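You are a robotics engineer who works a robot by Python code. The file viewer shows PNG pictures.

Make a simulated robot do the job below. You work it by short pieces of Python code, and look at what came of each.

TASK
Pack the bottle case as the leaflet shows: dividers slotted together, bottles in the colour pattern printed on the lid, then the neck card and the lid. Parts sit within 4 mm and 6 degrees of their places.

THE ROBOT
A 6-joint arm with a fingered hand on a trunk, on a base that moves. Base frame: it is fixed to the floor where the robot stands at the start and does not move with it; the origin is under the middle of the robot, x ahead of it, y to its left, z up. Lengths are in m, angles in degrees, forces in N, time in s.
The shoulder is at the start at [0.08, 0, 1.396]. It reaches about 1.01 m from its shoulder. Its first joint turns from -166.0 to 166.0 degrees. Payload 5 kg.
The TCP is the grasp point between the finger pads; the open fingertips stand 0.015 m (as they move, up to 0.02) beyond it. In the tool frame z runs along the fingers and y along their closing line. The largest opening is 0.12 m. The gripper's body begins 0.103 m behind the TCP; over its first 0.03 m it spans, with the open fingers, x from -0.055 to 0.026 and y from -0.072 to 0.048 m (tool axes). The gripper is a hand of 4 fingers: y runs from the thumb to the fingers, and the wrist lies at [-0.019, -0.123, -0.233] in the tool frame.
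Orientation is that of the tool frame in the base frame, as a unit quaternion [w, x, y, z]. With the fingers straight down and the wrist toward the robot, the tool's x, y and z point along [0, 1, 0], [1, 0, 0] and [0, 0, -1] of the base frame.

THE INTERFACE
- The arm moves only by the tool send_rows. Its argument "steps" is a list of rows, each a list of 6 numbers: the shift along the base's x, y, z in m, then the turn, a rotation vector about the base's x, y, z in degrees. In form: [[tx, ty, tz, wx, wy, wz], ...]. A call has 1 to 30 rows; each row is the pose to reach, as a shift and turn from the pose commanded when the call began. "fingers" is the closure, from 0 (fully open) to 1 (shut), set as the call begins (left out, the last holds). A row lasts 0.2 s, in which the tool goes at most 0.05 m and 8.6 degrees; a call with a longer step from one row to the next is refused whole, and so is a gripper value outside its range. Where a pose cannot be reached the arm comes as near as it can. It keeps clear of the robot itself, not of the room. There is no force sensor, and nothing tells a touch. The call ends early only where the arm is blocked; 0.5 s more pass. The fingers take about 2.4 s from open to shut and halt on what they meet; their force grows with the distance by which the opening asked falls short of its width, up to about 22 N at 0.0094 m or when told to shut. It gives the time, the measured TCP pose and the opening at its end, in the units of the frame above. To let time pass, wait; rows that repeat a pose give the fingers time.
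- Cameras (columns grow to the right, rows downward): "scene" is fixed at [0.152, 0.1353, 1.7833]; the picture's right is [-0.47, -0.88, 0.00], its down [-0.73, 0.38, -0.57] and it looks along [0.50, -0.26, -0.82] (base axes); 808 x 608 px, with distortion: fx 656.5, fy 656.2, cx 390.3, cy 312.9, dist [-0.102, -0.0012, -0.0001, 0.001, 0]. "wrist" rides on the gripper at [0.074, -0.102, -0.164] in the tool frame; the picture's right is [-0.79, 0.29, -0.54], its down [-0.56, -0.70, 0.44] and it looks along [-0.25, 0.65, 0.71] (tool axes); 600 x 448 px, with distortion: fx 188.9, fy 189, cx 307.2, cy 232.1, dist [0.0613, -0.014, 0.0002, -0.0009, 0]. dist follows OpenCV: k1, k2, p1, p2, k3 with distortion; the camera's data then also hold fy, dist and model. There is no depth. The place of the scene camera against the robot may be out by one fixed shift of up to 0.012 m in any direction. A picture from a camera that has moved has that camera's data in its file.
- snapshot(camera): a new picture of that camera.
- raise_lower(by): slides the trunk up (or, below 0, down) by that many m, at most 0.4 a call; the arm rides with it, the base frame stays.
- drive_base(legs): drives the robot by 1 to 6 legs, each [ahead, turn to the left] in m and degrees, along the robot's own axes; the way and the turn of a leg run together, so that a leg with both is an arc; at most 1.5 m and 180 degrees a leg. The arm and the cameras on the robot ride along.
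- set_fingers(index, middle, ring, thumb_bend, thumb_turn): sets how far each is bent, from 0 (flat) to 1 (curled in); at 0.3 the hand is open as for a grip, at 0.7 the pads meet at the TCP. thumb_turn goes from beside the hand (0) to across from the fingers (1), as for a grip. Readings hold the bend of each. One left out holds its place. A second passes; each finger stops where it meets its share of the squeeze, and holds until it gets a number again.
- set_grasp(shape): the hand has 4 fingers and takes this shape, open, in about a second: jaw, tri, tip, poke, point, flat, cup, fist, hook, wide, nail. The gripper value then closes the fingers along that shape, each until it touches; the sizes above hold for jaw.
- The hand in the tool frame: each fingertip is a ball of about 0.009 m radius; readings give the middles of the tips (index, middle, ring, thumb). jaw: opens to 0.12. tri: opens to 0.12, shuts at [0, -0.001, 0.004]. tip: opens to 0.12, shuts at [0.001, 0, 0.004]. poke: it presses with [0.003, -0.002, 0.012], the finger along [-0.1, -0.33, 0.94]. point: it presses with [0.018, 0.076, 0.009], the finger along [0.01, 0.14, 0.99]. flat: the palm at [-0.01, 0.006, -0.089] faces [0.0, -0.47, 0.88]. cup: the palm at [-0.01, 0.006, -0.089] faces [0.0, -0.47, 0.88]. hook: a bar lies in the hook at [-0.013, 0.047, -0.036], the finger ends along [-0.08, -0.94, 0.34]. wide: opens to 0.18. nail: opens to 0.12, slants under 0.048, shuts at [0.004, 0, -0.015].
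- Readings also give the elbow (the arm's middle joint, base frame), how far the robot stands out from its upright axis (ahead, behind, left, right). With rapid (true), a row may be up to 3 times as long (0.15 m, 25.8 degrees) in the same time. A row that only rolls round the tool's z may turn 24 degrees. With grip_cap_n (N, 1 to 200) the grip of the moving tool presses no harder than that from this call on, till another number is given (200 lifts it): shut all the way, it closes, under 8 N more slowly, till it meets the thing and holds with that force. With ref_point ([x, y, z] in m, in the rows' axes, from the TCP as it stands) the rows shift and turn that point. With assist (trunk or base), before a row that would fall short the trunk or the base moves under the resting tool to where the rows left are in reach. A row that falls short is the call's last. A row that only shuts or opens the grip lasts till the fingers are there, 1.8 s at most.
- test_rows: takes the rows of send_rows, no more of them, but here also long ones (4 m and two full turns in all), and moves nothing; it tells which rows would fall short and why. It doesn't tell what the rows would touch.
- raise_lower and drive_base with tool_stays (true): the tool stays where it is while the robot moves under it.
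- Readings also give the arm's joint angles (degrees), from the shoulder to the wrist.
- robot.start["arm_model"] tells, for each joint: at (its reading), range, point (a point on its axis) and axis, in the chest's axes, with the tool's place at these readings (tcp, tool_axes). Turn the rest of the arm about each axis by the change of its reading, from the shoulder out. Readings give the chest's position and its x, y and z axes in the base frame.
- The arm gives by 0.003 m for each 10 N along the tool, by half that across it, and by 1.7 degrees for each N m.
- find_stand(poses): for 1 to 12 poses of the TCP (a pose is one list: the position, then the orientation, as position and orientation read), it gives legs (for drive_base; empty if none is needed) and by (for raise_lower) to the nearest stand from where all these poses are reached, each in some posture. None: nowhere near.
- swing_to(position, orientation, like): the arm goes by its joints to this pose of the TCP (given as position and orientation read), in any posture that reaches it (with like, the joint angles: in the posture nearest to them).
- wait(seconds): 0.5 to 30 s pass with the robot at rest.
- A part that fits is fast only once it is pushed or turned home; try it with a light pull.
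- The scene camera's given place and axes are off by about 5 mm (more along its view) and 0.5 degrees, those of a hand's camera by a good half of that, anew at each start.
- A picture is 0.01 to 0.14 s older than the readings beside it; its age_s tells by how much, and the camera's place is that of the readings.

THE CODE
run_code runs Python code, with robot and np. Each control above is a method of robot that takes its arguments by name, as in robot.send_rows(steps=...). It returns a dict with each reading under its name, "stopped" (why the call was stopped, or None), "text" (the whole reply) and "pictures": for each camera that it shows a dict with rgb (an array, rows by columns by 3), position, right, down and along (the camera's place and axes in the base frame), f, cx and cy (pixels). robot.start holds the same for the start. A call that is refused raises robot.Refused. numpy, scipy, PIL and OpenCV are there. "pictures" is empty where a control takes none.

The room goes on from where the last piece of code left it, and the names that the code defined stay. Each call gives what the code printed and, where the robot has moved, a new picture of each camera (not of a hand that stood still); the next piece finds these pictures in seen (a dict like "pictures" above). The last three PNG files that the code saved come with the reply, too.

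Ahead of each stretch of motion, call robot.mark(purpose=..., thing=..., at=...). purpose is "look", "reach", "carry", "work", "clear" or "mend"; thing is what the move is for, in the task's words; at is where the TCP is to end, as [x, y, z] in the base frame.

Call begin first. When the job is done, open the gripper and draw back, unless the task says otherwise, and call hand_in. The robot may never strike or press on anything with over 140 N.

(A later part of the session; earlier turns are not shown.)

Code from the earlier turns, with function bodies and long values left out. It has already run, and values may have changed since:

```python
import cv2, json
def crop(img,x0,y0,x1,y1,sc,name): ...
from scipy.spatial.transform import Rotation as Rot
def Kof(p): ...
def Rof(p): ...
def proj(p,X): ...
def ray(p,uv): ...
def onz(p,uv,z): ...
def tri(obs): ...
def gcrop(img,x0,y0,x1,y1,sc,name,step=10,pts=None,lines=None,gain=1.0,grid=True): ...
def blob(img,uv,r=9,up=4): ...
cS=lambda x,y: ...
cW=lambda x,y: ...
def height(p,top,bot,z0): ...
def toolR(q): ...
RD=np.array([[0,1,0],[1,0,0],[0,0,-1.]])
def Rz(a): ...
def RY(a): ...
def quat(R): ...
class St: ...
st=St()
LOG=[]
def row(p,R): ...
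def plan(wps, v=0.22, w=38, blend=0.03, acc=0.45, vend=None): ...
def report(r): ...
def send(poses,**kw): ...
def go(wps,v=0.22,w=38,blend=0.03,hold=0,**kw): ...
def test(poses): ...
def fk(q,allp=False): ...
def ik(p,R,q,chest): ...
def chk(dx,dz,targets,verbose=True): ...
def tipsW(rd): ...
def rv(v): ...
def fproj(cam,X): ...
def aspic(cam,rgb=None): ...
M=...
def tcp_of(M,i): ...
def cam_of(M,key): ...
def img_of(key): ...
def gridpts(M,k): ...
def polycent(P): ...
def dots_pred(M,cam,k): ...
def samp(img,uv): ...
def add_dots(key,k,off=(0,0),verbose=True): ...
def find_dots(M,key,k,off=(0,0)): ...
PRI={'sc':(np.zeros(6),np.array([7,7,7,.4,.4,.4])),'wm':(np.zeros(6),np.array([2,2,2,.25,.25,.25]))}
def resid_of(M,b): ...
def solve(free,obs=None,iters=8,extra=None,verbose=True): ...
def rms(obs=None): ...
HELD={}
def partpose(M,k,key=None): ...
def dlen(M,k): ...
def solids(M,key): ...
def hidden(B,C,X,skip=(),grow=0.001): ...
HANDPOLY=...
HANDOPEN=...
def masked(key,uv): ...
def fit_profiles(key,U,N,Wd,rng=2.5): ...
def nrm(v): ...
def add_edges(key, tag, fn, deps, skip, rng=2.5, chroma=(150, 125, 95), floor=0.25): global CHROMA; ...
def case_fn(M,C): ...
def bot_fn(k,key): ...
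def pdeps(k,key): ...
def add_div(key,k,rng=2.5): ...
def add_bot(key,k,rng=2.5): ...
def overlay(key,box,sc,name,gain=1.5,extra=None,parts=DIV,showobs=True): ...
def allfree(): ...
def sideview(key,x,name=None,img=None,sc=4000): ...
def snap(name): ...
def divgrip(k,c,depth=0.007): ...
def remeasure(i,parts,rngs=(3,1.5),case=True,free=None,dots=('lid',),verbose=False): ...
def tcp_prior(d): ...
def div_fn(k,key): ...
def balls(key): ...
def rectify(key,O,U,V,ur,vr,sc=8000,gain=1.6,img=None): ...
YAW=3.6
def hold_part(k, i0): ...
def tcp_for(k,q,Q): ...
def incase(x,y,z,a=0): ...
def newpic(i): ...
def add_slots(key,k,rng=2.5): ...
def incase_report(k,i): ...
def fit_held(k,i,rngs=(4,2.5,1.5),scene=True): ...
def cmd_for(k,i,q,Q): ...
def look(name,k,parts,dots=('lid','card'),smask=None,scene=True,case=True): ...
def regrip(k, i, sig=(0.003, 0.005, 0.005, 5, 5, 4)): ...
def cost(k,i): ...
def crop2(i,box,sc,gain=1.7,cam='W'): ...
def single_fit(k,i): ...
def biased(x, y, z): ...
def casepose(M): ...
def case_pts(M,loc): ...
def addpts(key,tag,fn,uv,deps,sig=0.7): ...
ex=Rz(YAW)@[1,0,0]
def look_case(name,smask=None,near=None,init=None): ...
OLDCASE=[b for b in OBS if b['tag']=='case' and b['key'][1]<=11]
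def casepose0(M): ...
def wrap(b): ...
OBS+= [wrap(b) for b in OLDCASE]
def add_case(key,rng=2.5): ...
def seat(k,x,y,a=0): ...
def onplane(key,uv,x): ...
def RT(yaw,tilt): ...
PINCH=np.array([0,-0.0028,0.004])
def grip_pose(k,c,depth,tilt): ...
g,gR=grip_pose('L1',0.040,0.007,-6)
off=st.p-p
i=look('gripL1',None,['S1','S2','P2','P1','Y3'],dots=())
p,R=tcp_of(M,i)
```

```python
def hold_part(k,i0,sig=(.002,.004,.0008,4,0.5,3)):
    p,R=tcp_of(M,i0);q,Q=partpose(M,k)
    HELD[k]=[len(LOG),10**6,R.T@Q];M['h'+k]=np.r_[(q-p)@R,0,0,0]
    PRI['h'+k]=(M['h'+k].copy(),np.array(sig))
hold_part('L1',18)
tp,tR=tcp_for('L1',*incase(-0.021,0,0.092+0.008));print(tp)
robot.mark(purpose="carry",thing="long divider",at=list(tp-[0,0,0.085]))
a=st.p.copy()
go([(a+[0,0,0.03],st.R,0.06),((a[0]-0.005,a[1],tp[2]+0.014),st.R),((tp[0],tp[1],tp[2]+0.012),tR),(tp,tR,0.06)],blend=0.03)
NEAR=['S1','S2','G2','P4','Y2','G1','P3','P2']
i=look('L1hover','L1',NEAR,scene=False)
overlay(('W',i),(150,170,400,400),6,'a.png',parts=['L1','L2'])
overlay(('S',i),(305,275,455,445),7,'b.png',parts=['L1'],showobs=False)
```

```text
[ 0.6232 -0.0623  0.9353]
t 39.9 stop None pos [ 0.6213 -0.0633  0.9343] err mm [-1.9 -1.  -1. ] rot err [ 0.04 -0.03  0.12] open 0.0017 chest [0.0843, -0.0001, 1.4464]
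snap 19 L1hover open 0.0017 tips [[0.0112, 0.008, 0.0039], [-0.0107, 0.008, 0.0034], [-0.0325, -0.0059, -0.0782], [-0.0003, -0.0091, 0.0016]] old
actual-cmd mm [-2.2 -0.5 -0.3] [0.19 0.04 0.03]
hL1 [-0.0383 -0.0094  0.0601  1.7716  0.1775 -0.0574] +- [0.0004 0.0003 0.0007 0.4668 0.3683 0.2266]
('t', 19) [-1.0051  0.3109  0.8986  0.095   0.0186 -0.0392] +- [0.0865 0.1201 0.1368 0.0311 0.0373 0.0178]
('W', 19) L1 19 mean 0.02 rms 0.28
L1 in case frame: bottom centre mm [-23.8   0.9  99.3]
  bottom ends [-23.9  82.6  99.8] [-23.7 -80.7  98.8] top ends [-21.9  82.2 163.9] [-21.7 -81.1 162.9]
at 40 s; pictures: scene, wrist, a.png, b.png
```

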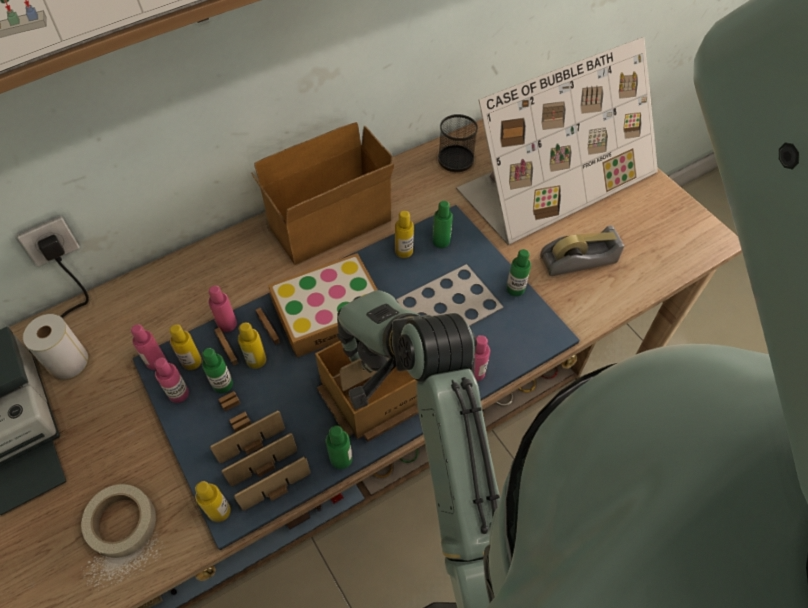

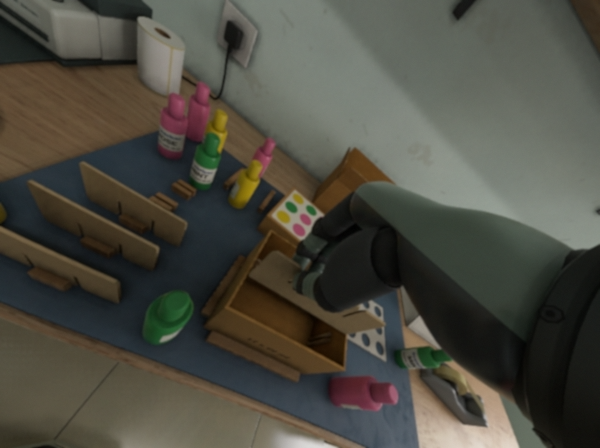

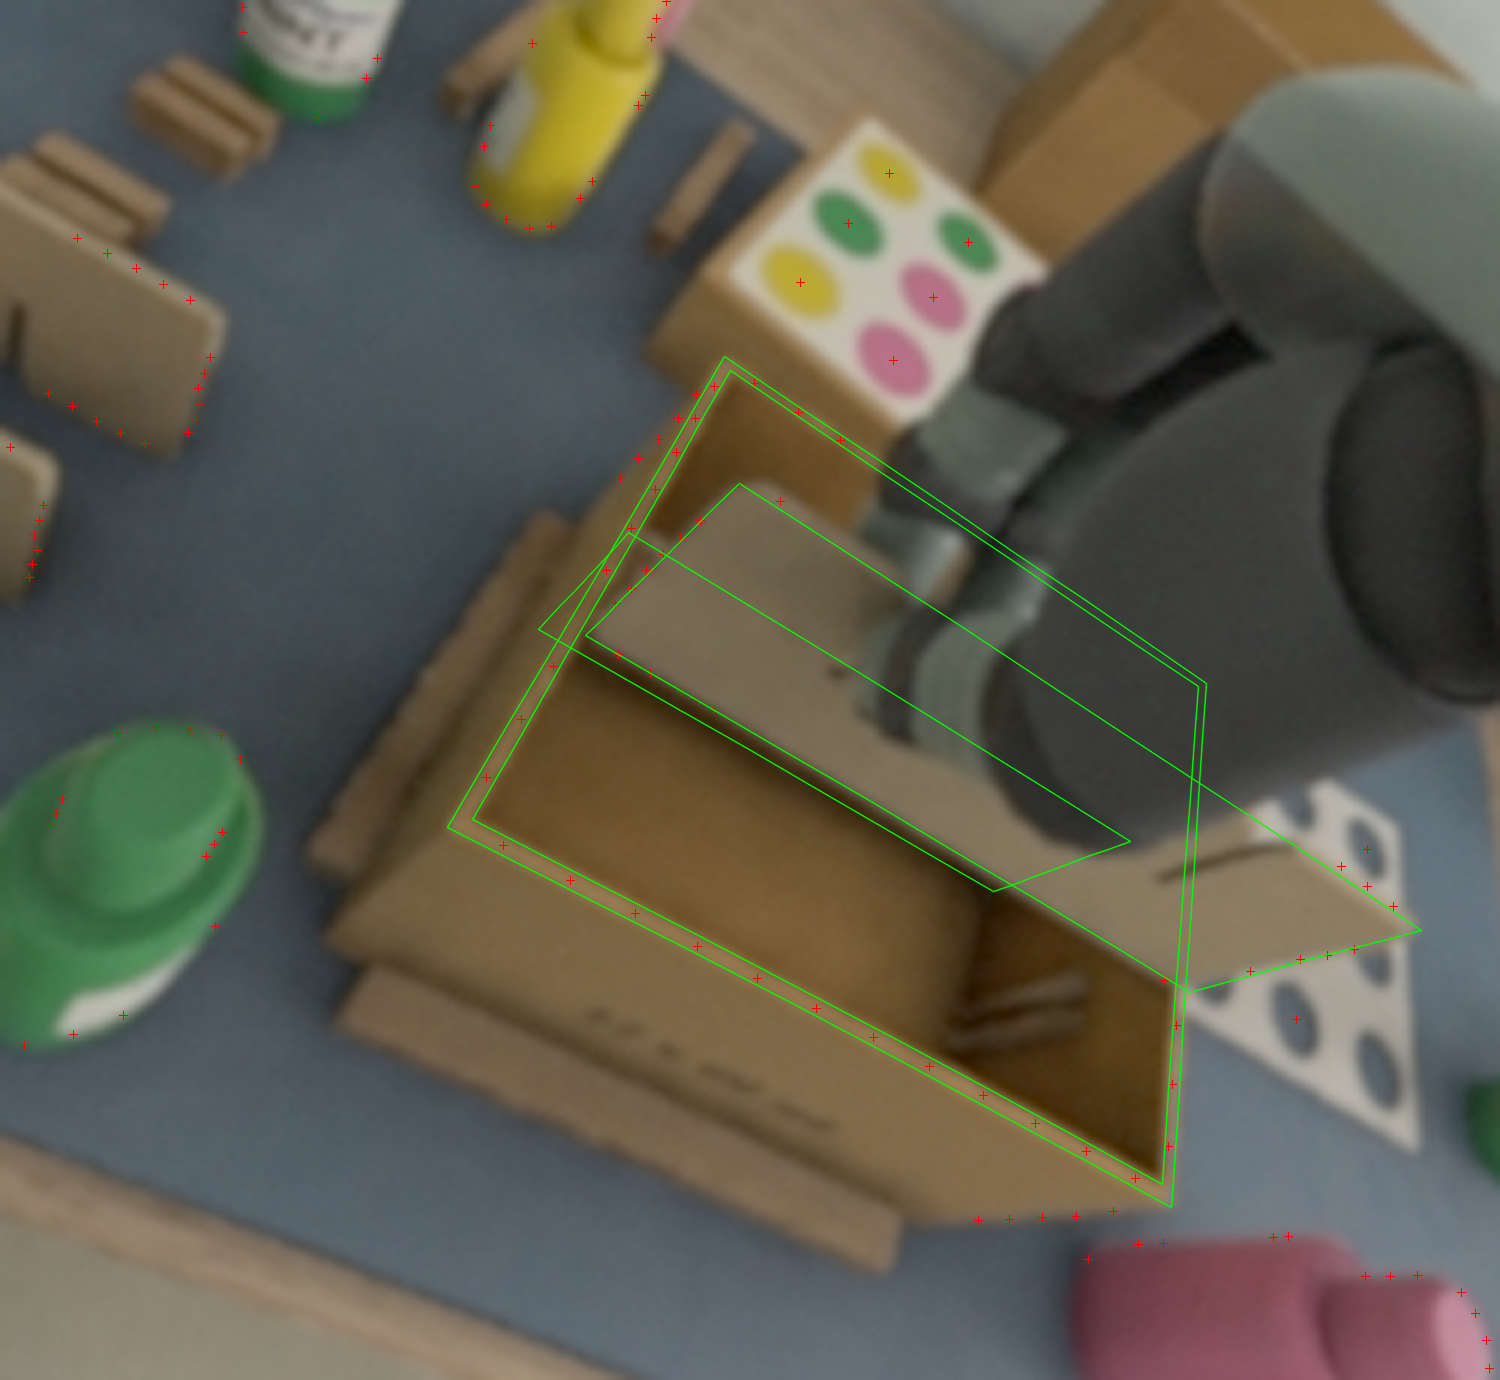

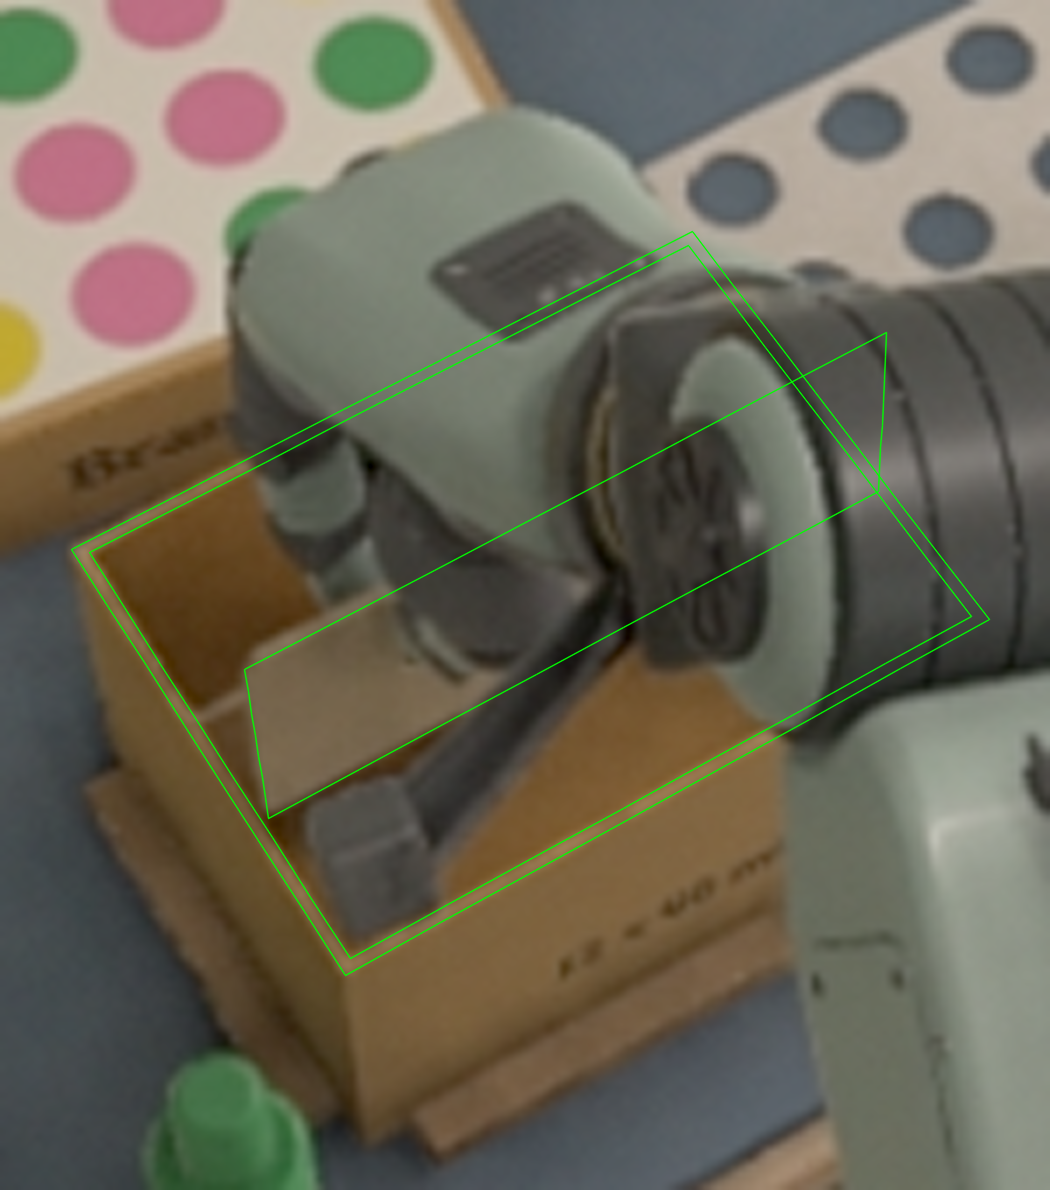

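```python
sv=HELD.pop('L1');single_fit('L1',17);single_fit('L1',18);HELD['L1']=sv
LOG[19]['Smask']=[[(336,290),(480,290),(500,560),(415,480),(415,380),(395,372),(368,400),(368,409),(355,410),(347,390),(362,383),(372,373),(358,362),(350,362),(336,330)]]
def fit_profiles_dbg(key,k):
    cam=cam_of(M,key);A,B,T=div_fn(k,key)(M,cam[0]);X=(A+B)/2
    print(hidden(solids(M,key),cam[0],X,(k,),0.003).astype(int));print(masked(key,fproj(cam,X)).astype(int))
fit_profiles_dbg(('W',19),'L1')
fit_held('L1',19,rngs=(1.5,))
gcrop(LOG[19]['W']['rgb'],215,235,305,325,13,'a.png',gain=1.8,grid=False)
gcrop(LOG[19]['W']['rgb'],305,285,395,375,13,'b.png',gain=1.8,grid=False)
```

```text
L1 17 dx dy yaw dz lean pitch [-1.7   1.44  0.56  3.12  0.08  0.98] [0.65 0.68 0.27 1.39 0.34 0.52] [28, 4]
L1 18 dx dy yaw dz lean pitch [-1.17  1.1  -0.39  1.88 -0.32  0.59] [0.86 0.81 0.47 1.55 0.52 0.68] [22]
[0 0 0 0 0 0 0 0 0 0 0 0 0 0 0 0 0 0 0 0 0 0 0 0 0 0 0 0 0 0 0 0 0 0 0 0 0 0 0 0 0 0 0 0]
[0 0 0 1 0 1 1 1 1 1 1 1 1 1 1 1 1 1 1 1 1 1 1 1 1 0 1 0 1 0 0 0 0 0 0 0 0 0 0 0 0 0 0 0]
hL1 [-0.0384 -0.0094  0.0601  1.7944  0.2064 -0.0866] +- [0.0004 0.0003 0.0006 0.3713 0.3556 0.1918]
('t', 19) [-1.0059  0.2858  0.9044  0.0996  0.0195 -0.0366] +- [0.0858 0.1169 0.1357 0.0307 0.0369 0.0176]
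('W', 19) L1 19 mean 0.02 rms 0.28
('S', 19) L1 8 mean -0.06 rms 0.26
L1 in case frame: bottom centre mm [-23.8   0.8  99.3]
  bottom ends [-24.   82.5  99.9] [-23.6 -80.8  98.8] top ends [-22.  82. 164.] [-21.6 -81.2 162.9]
at 40 s; pictures: a.png, b.png
```

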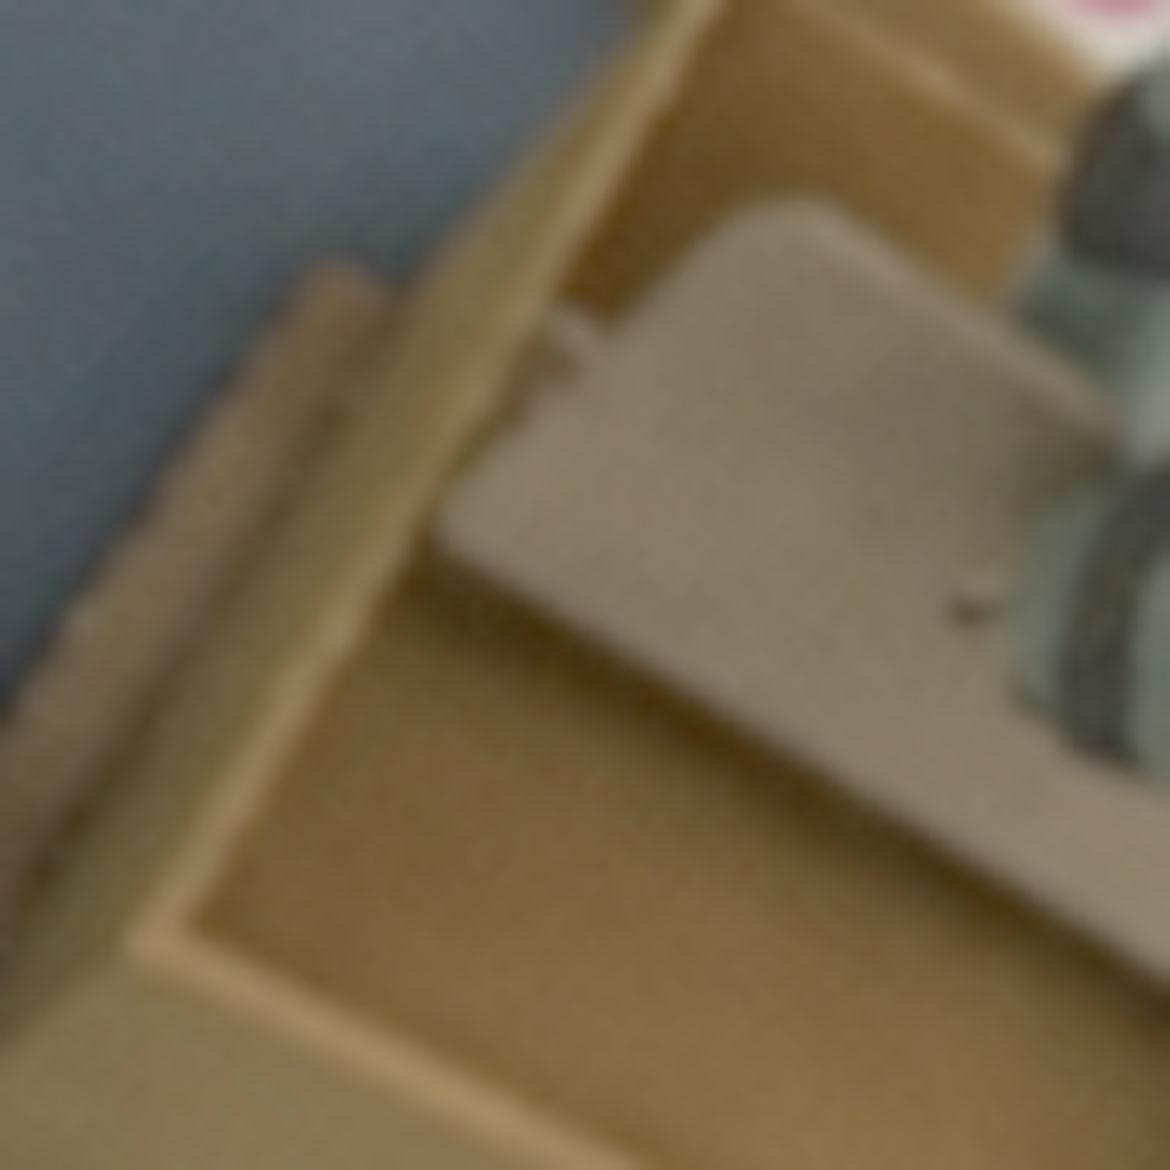

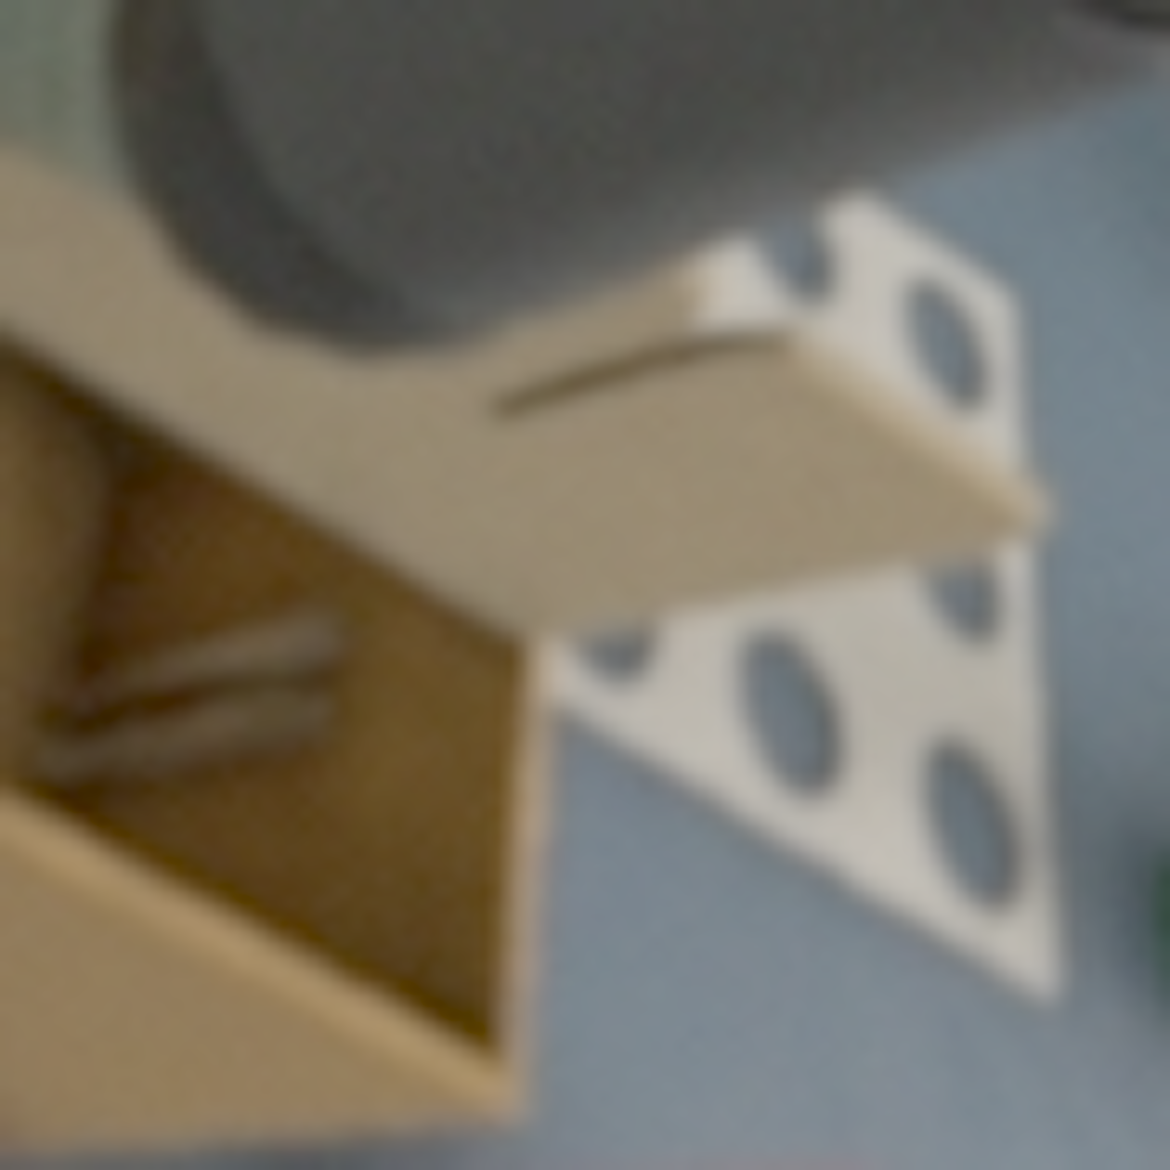

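```python
HANDSHUT=np.array([(600,235),(520,212),(440,198),(385,178),(352,186),(313,219),(296,242),(291,258),(292,278),(293,290),(303,297),(316,303),(322,310),(335,314),(350,309),(400,290),(440,360),(540,448),(600,448)],np.int32)
def masked(key,uv):
    if key[0]=='S': polys=LOG[key[1]].get('Smask',[])
    else:
        o=LOG[key[1]]['rd']['opening']
        polys=[LOG[key[1]].get('hand',HANDOPEN if o>0.05 else HANDPOLY if o>0.006 else HANDSHUT)]+LOG[key[1]].get('Wmask',[])
    h,w=img_of(key).shape[:2]
    m=(uv[:,0]<6)|(uv[:,1]<6)|(uv[:,0]>w-7)|(uv[:,1]>h-7)
    for P in polys: m|=np.array([cv2.pointPolygonTest(np.array(P,np.int32),(float(u),float(v)),True)>-3 for u,v in uv])
    return m
fit_held('L1',19,rngs=(1.5,))
cp,cR=cmd_for('L1',19,*incase(-0.0213,0.0001,0.094))
print(cp-st.p,np.degrees(Rot.from_matrix(cR@st.R.T).as_rotvec()))
go([(cp,cR)],v=0.04,w=8)
i=look('L1rim','L1',NEAR,scene=False)
overlay(('W',i),(180,200,400,400),6,'a.png',parts=['L1'])
```

```text
hL1 [-0.0383 -0.0097  0.0605  2.0764  0.3313  0.0751] +- [0.0004 0.0003 0.0006 0.2778 0.3497 0.1824]
('t', 19) [-1.0109  0.2797  0.8986  0.1009  0.0172 -0.0362] +- [0.0856 0.1168 0.1354 0.0307 0.0368 0.0175]
('W', 19) L1 32 mean 0.05 rms 0.31
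('S', 19) L1 8 mean -0.07 rms 0.27
L1 in case frame: bottom centre mm [-24.1   0.9  98.9]
  bottom ends [-24.   82.6  99.7] [-24.1 -80.7  98.2] top ends [-21.7  82.  163.7] [-21.7 -81.3 162.2]
[ 0.0005 -0.0002 -0.0052] [-0.4003 -2.131   0.0095]
t 40.8 stop None pos [ 0.6235 -0.0624  0.9298] err mm [-0.2  0.1 -0.3] rot err [0.02 0.3  0.  ] open 0.0017 chest [0.0842, -0.0001, 1.4465]
snap 20 L1rim open 0.0017 tips [[0.0112, 0.008, 0.0039], [-0.0107, 0.008, 0.0034], [-0.0325, -0.0059, -0.0782], [-0.0003, -0.0091, 0.0016]] old
actual-cmd mm [-0.5 -0.1  0.3] [0.13 0.3  0.02]
hL1 [-0.0381 -0.0096  0.0609  1.8973  0.6935 -0.0128] +- [0.0003 0.0002 0.0006 0.2111 0.2912 0.1499]
('t', 20) [-0.4947  0.1278  0.7776  0.0627  0.0184 -0.0171] +- [0.0842 0.1227 0.1357 0.0346 0.0369 0.0186]
('W', 20) L1 34 mean 0.03 rms 0.31
L1 in case frame: bottom centre mm [-19.6   0.6  94.3]
  bottom ends [-19.7  82.3  94.7] [-19.4 -81.   93.8] top ends [-19.6  81.9 158.8] [-19.3 -81.3 158. ]
at 41 s; pictures: scene, wrist, a.png
```

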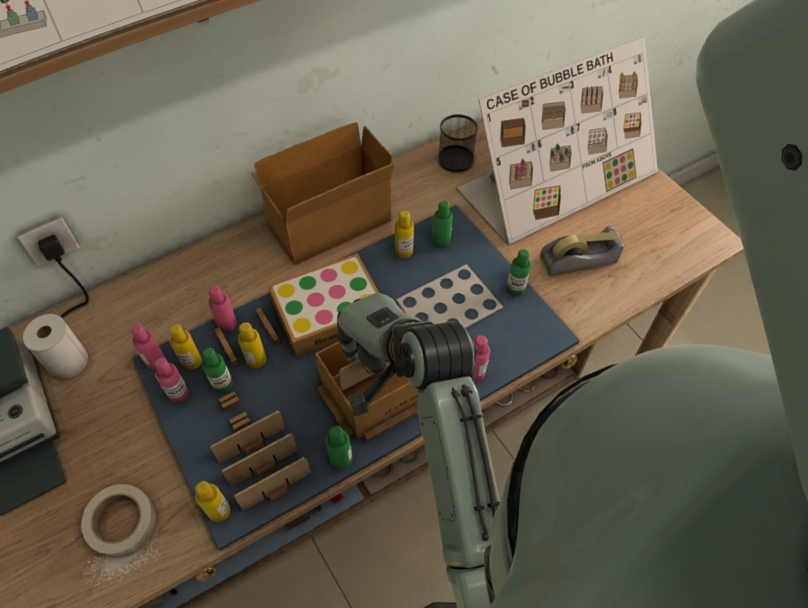

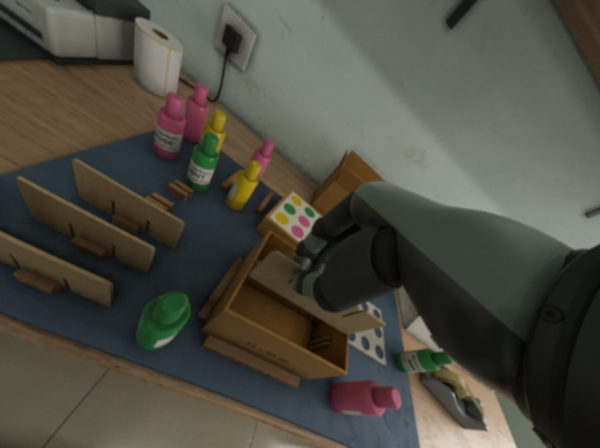

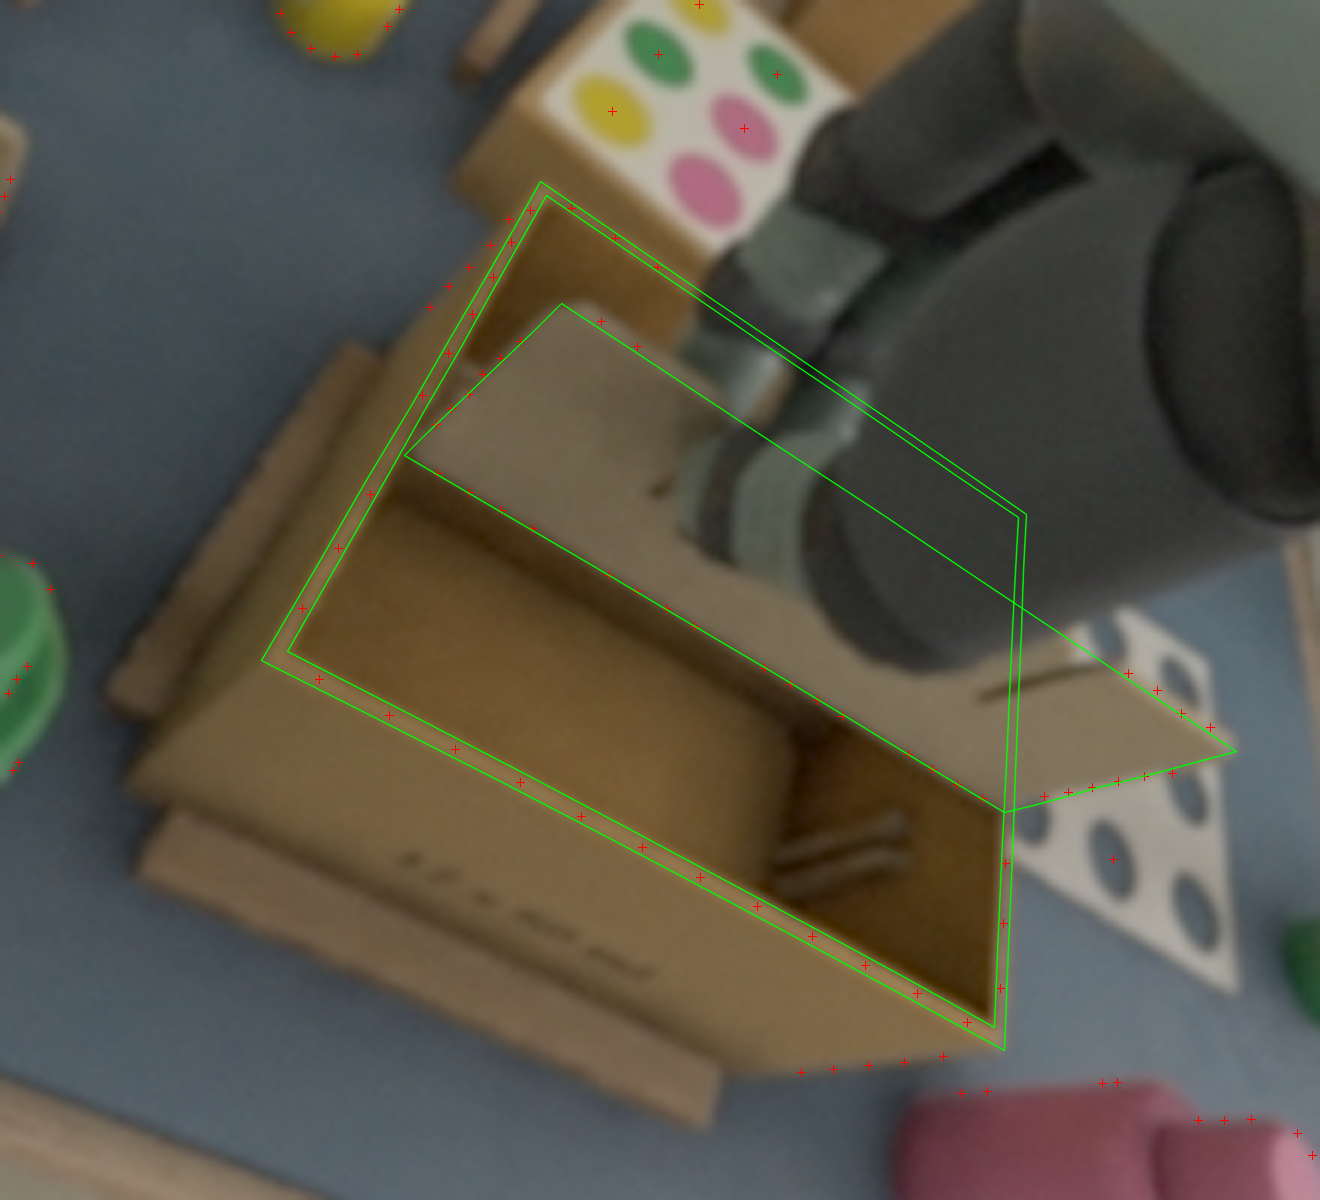

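```python
ey=Rz(YAW)@[0,1,0]
a=st.p.copy()
go([(a-ex*0.0005-ey*0.0005-[0,0,0.0008],st.R,0.005),(a-ex*0.0012-ey*0.0005-[0,0,0.027],st.R,0.03)],blend=0.0004)
regrip('L1',21,sig=(.001,.003,.0008,2,0.7,2))
i=look('L1ribs','L1',NEAR,scene=False)
overlay(('W',i),(180,200,400,400),6,'a.png',parts=['L1'])
```

```text
t 42.5 stop None pos [ 0.6222 -0.063   0.9028] err mm [-0.3  0.1 -0.3] rot err [0.02 0.3  0.  ] open 0.0021 chest [0.0842, -0.0001, 1.4464]
snap 21 L1ribs open 0.0021 tips [[0.0112, 0.008, 0.0039], [-0.0107, 0.008, 0.0034], [-0.0325, -0.0059, -0.0782], [-0.0003, -0.0091, 0.0016]] old
actual-cmd mm [-0.8 -0.  -0. ] [ 0.11  0.26 -0.  ]
hL1 [-0.038  -0.0092  0.0607  0.9577  0.479   0.405 ] +- [0.0005 0.0003 0.0006 0.2884 0.3841 0.2118]
('t', 21) [-0.3825  0.3484  0.3924  0.0305 -0.0319  0.0329] +- [0.0752 0.1006 0.1189 0.0278 0.037  0.0169]
('W', 21) L1 28 mean -0.01 rms 0.19
L1 in case frame: bottom centre mm [-20.7   0.3  67.2]
  bottom ends [-20.2  81.9  67.4] [-21.2 -81.4  67. ] top ends [-21.2  81.8 131.5] [-22.2 -81.5 131.2]
at 42 s; pictures: scene, wrist, a.png
```

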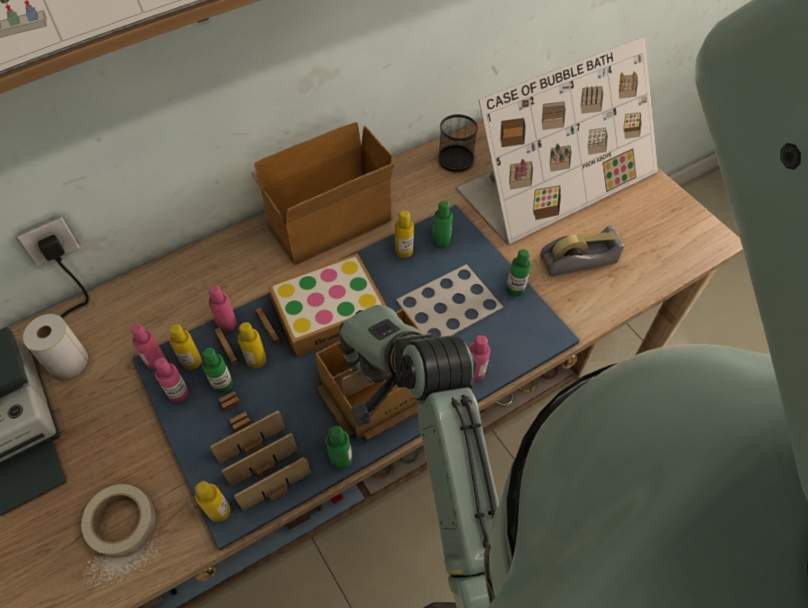

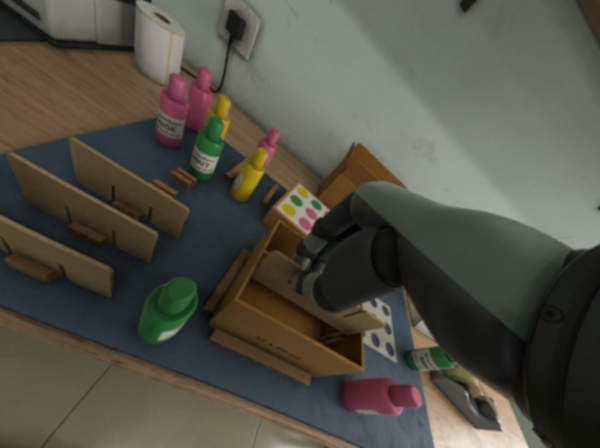

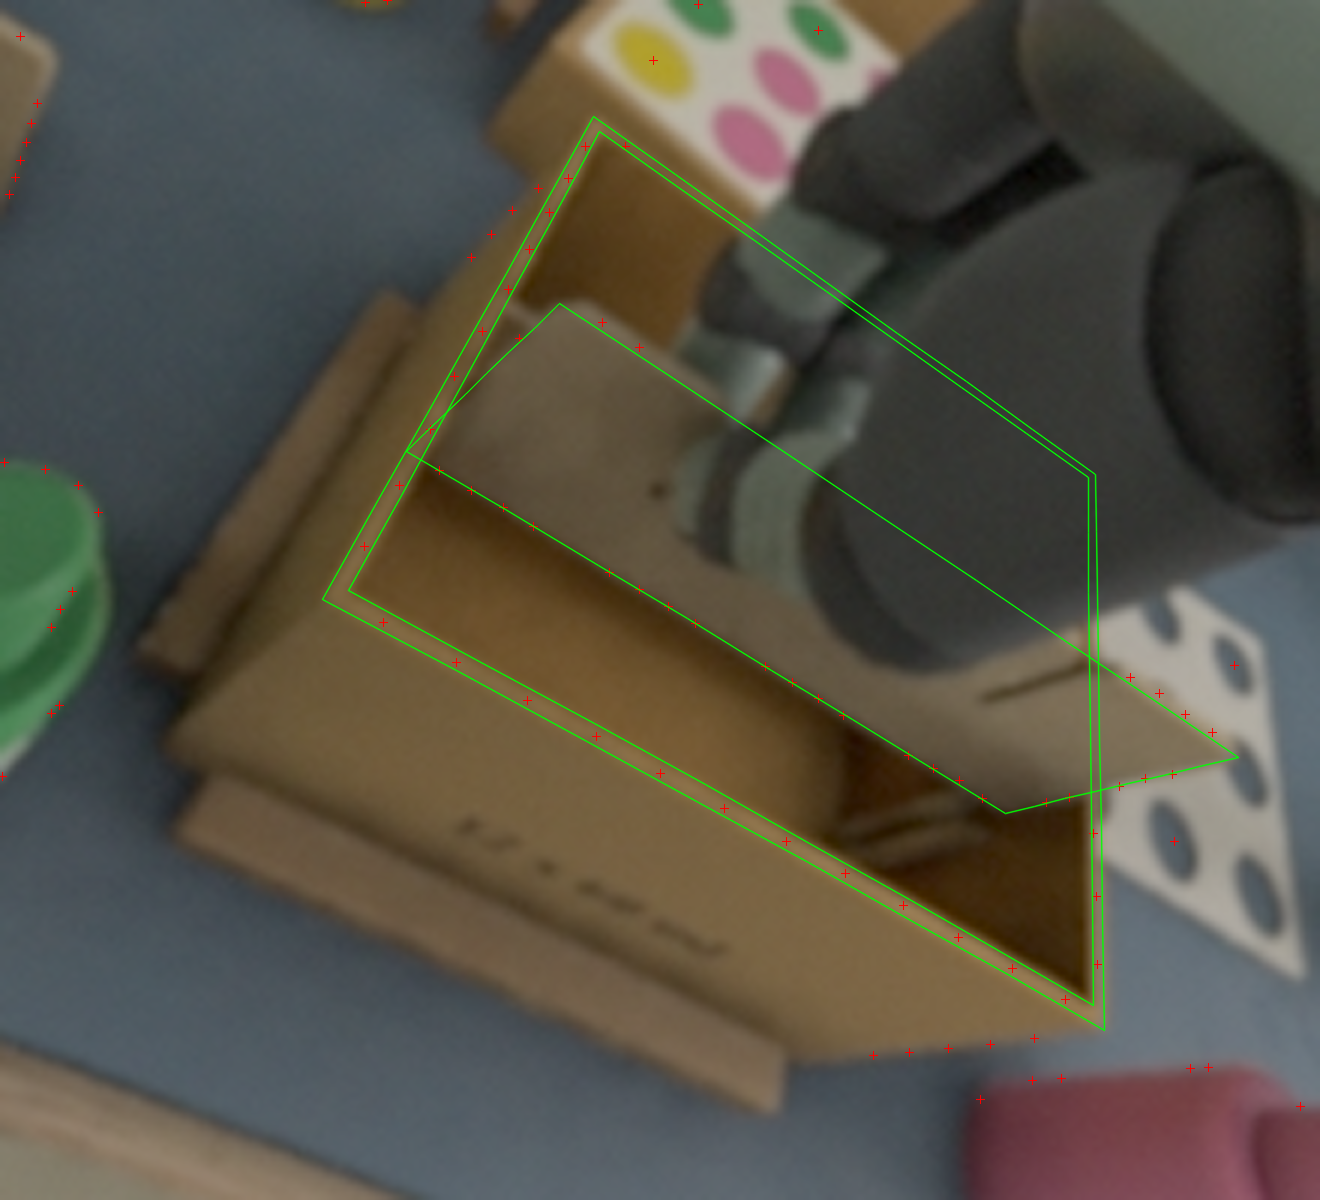

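```python
r=go([(st.p-[0,0,0.013],st.R)],v=0.016)
if r['position'][2]-st.p[2]<0.0018:
    r=go([(st.p-[0,0,0.031],st.R)],v=0.03)
regrip('L1',22,sig=(.001,.003,.0008,2,0.7,2))
i=look('L1low','L1',NEAR,scene=False)
overlay(('W',i),(180,170,420,400),6,'a.png',parts=['L1'],showobs=False)
overlay(('S',i),(305,295,455,445),7,'b.png',parts=[],showobs=False)
tp,tR=tcp_of(M,i);print('near rim inner edge in tool',(case_pts(M,[(-1,0.47,1,1)])-tp)@tR)
```

```text
t 43.9 stop None pos [ 0.6213 -0.0633  0.8897] err mm [-1.2 -0.2 -0.4] rot err [0.02 0.14 0.  ] open 0.0021 chest [0.0842, -0.0002, 1.4464]
t 45.5 stop None pos [ 0.6222 -0.0634  0.858 ] err mm [-0.3 -0.3 -1.1] rot err [-0.14  0.3  -0.01] open 0.0024 chest [0.0841, -0.0001, 1.4465]
snap 22 L1low open 0.0024 tips [[0.0112, 0.008, 0.0039], [-0.0107, 0.008, 0.0034], [-0.0325, -0.0059, -0.0782], [0.0011, -0.0087, 0.002]] old
actual-cmd mm [-1.5 -0.3  0.1] [0.09 0.25 0.02]
hL1 [-0.0399 -0.0104  0.0595  1.7264  0.5032 -0.0422] +- [0.0007 0.0014 0.0007 1.4009 0.6759 0.479 ]
('t', 22) [-0.6636  0.1263  0.4282  0.1211 -0.0454  0.0166] +- [0.0667 0.0744 0.106  0.0235 0.0322 0.0164]
('W', 22) L1 6 mean -0.10 rms 0.13
('W', 22) L1slots 4 mean -0.15 rms 0.27
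L1 in case frame: bottom centre mm [-22.7  -1.9  24.3]
  bottom ends [-22.9  79.8  24.4] [-22.5 -83.5  24.2] top ends [-23.   79.7  88.5] [-22.7 -83.6  88.3]
near rim inner edge in tool [[ 0.0002 -0.0396 -0.013 ]]
at 45 s; pictures: scene, wrist, a.png, b.png
```

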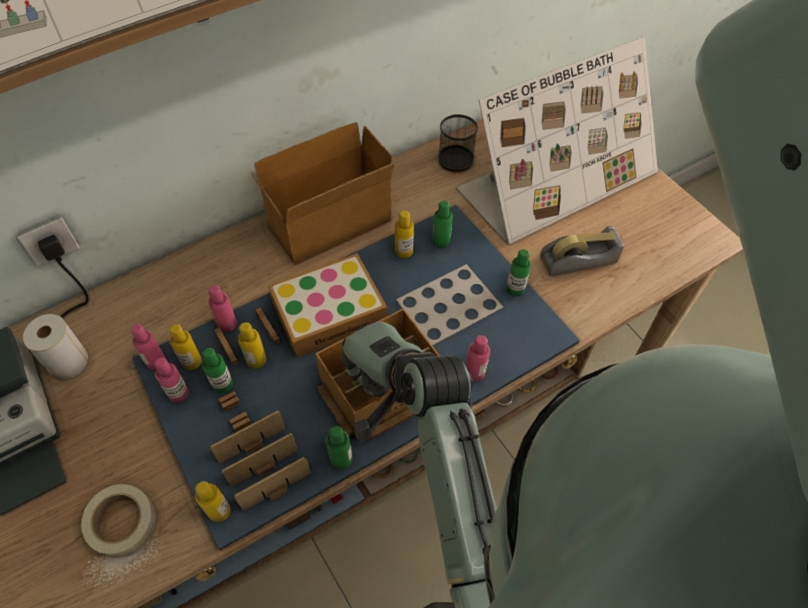

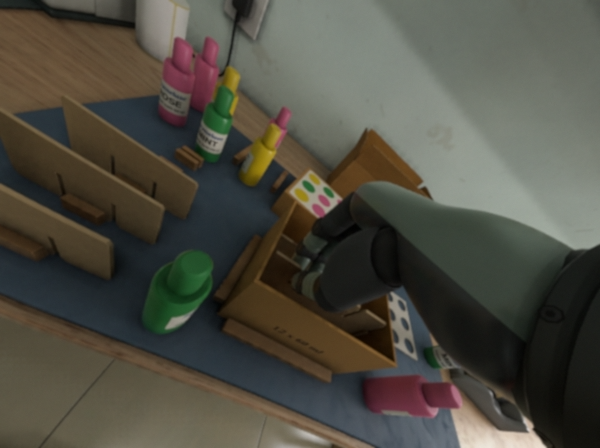

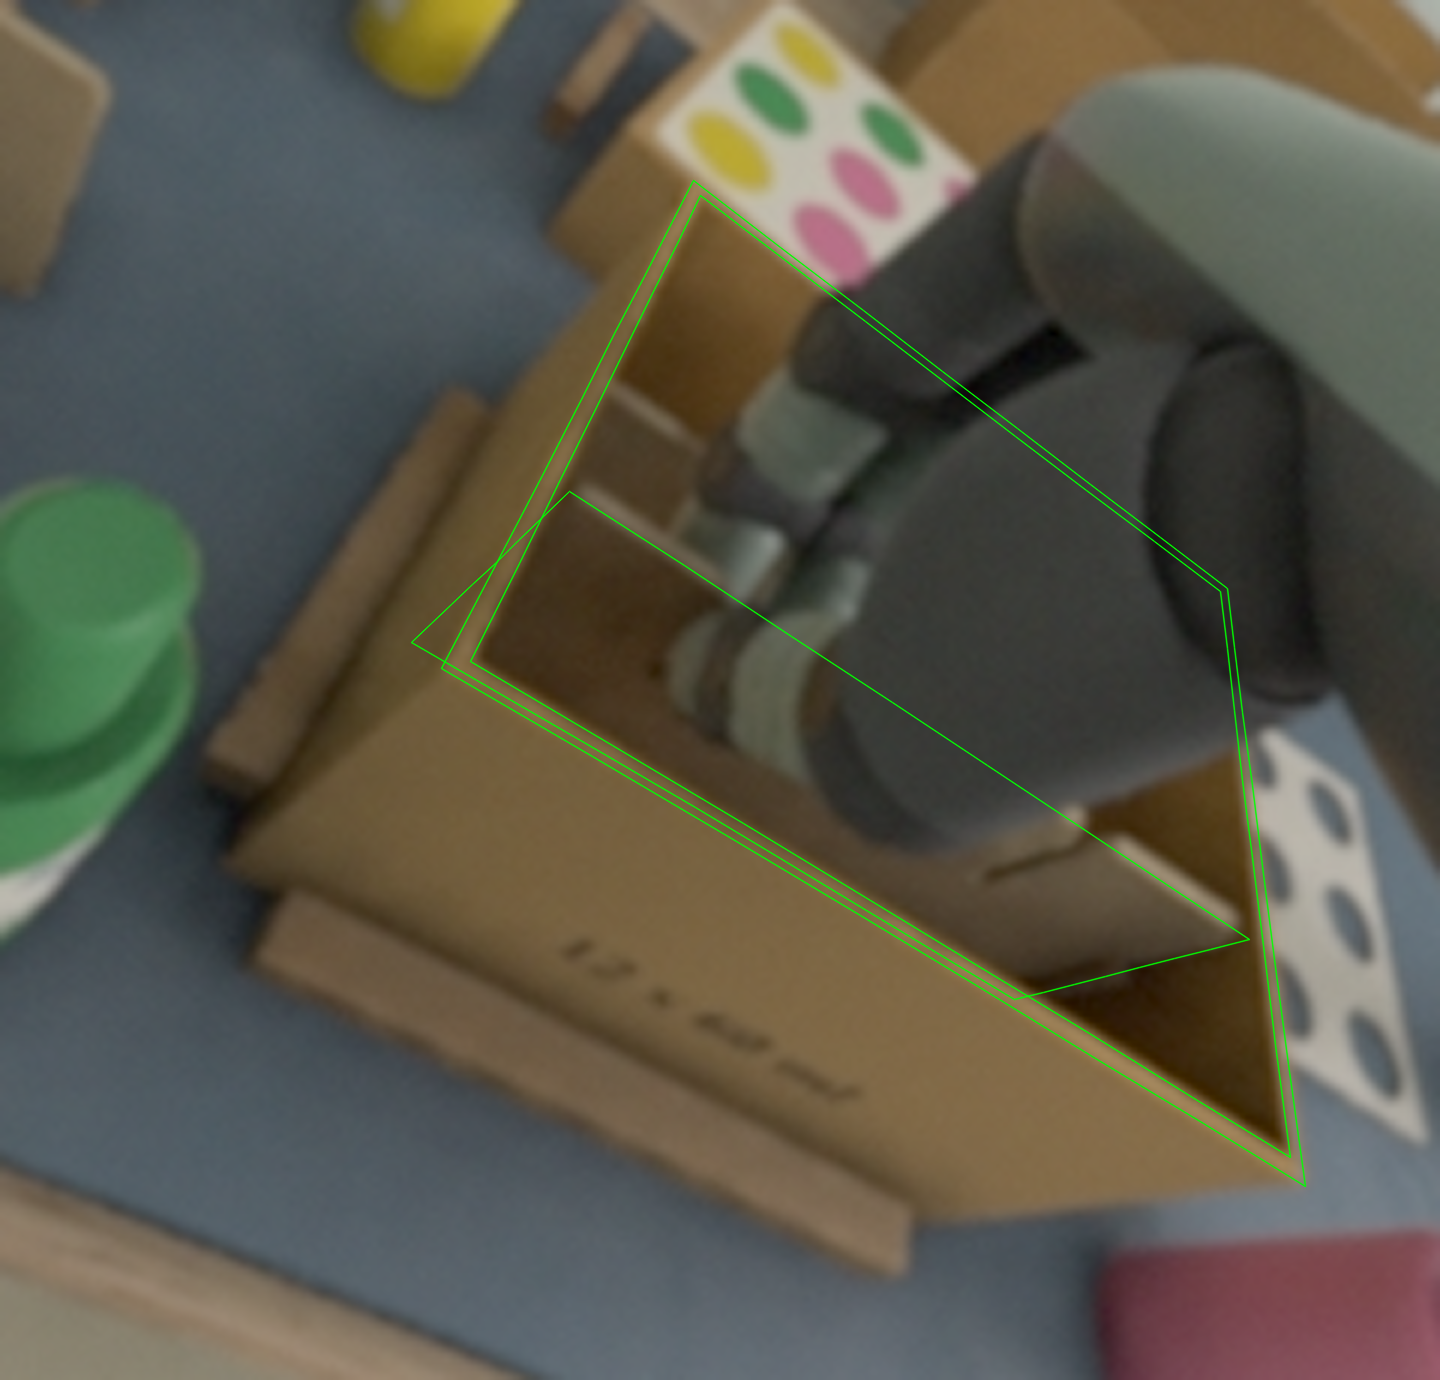

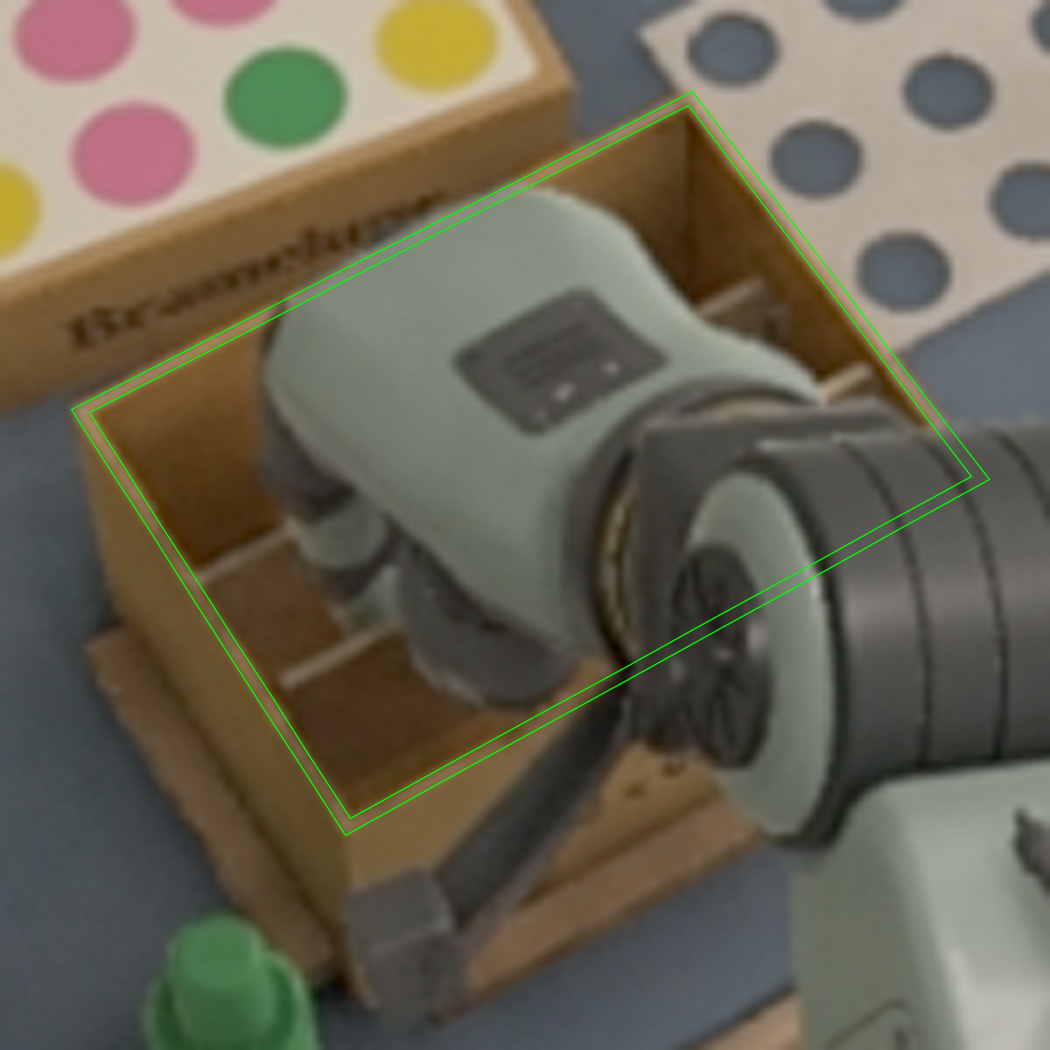

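```python
ex_=[]
for dz in (0.010,0.019):
    P=case_pts(M,[(-1,0.9,1,1),(-1,0.47,1,1),(-1,0.0,1,1)])+[0,0,dz];ex_.append(P)
    m=P[1];ex_.append(np.array([m-ey*0.012,m-ey*0.012+[0,0,0.002],m-ey*0.012]));ex_.append(np.array([m+ey*0.012,m+ey*0.012+[0,0,0.002],m+ey*0.012]))
overlay(('W',22),(265,245,365,335),12,'a.png',parts=[],showobs=False,extra=ex_,gain=2)
```

```text
at 45 s; pictures: a.png
```

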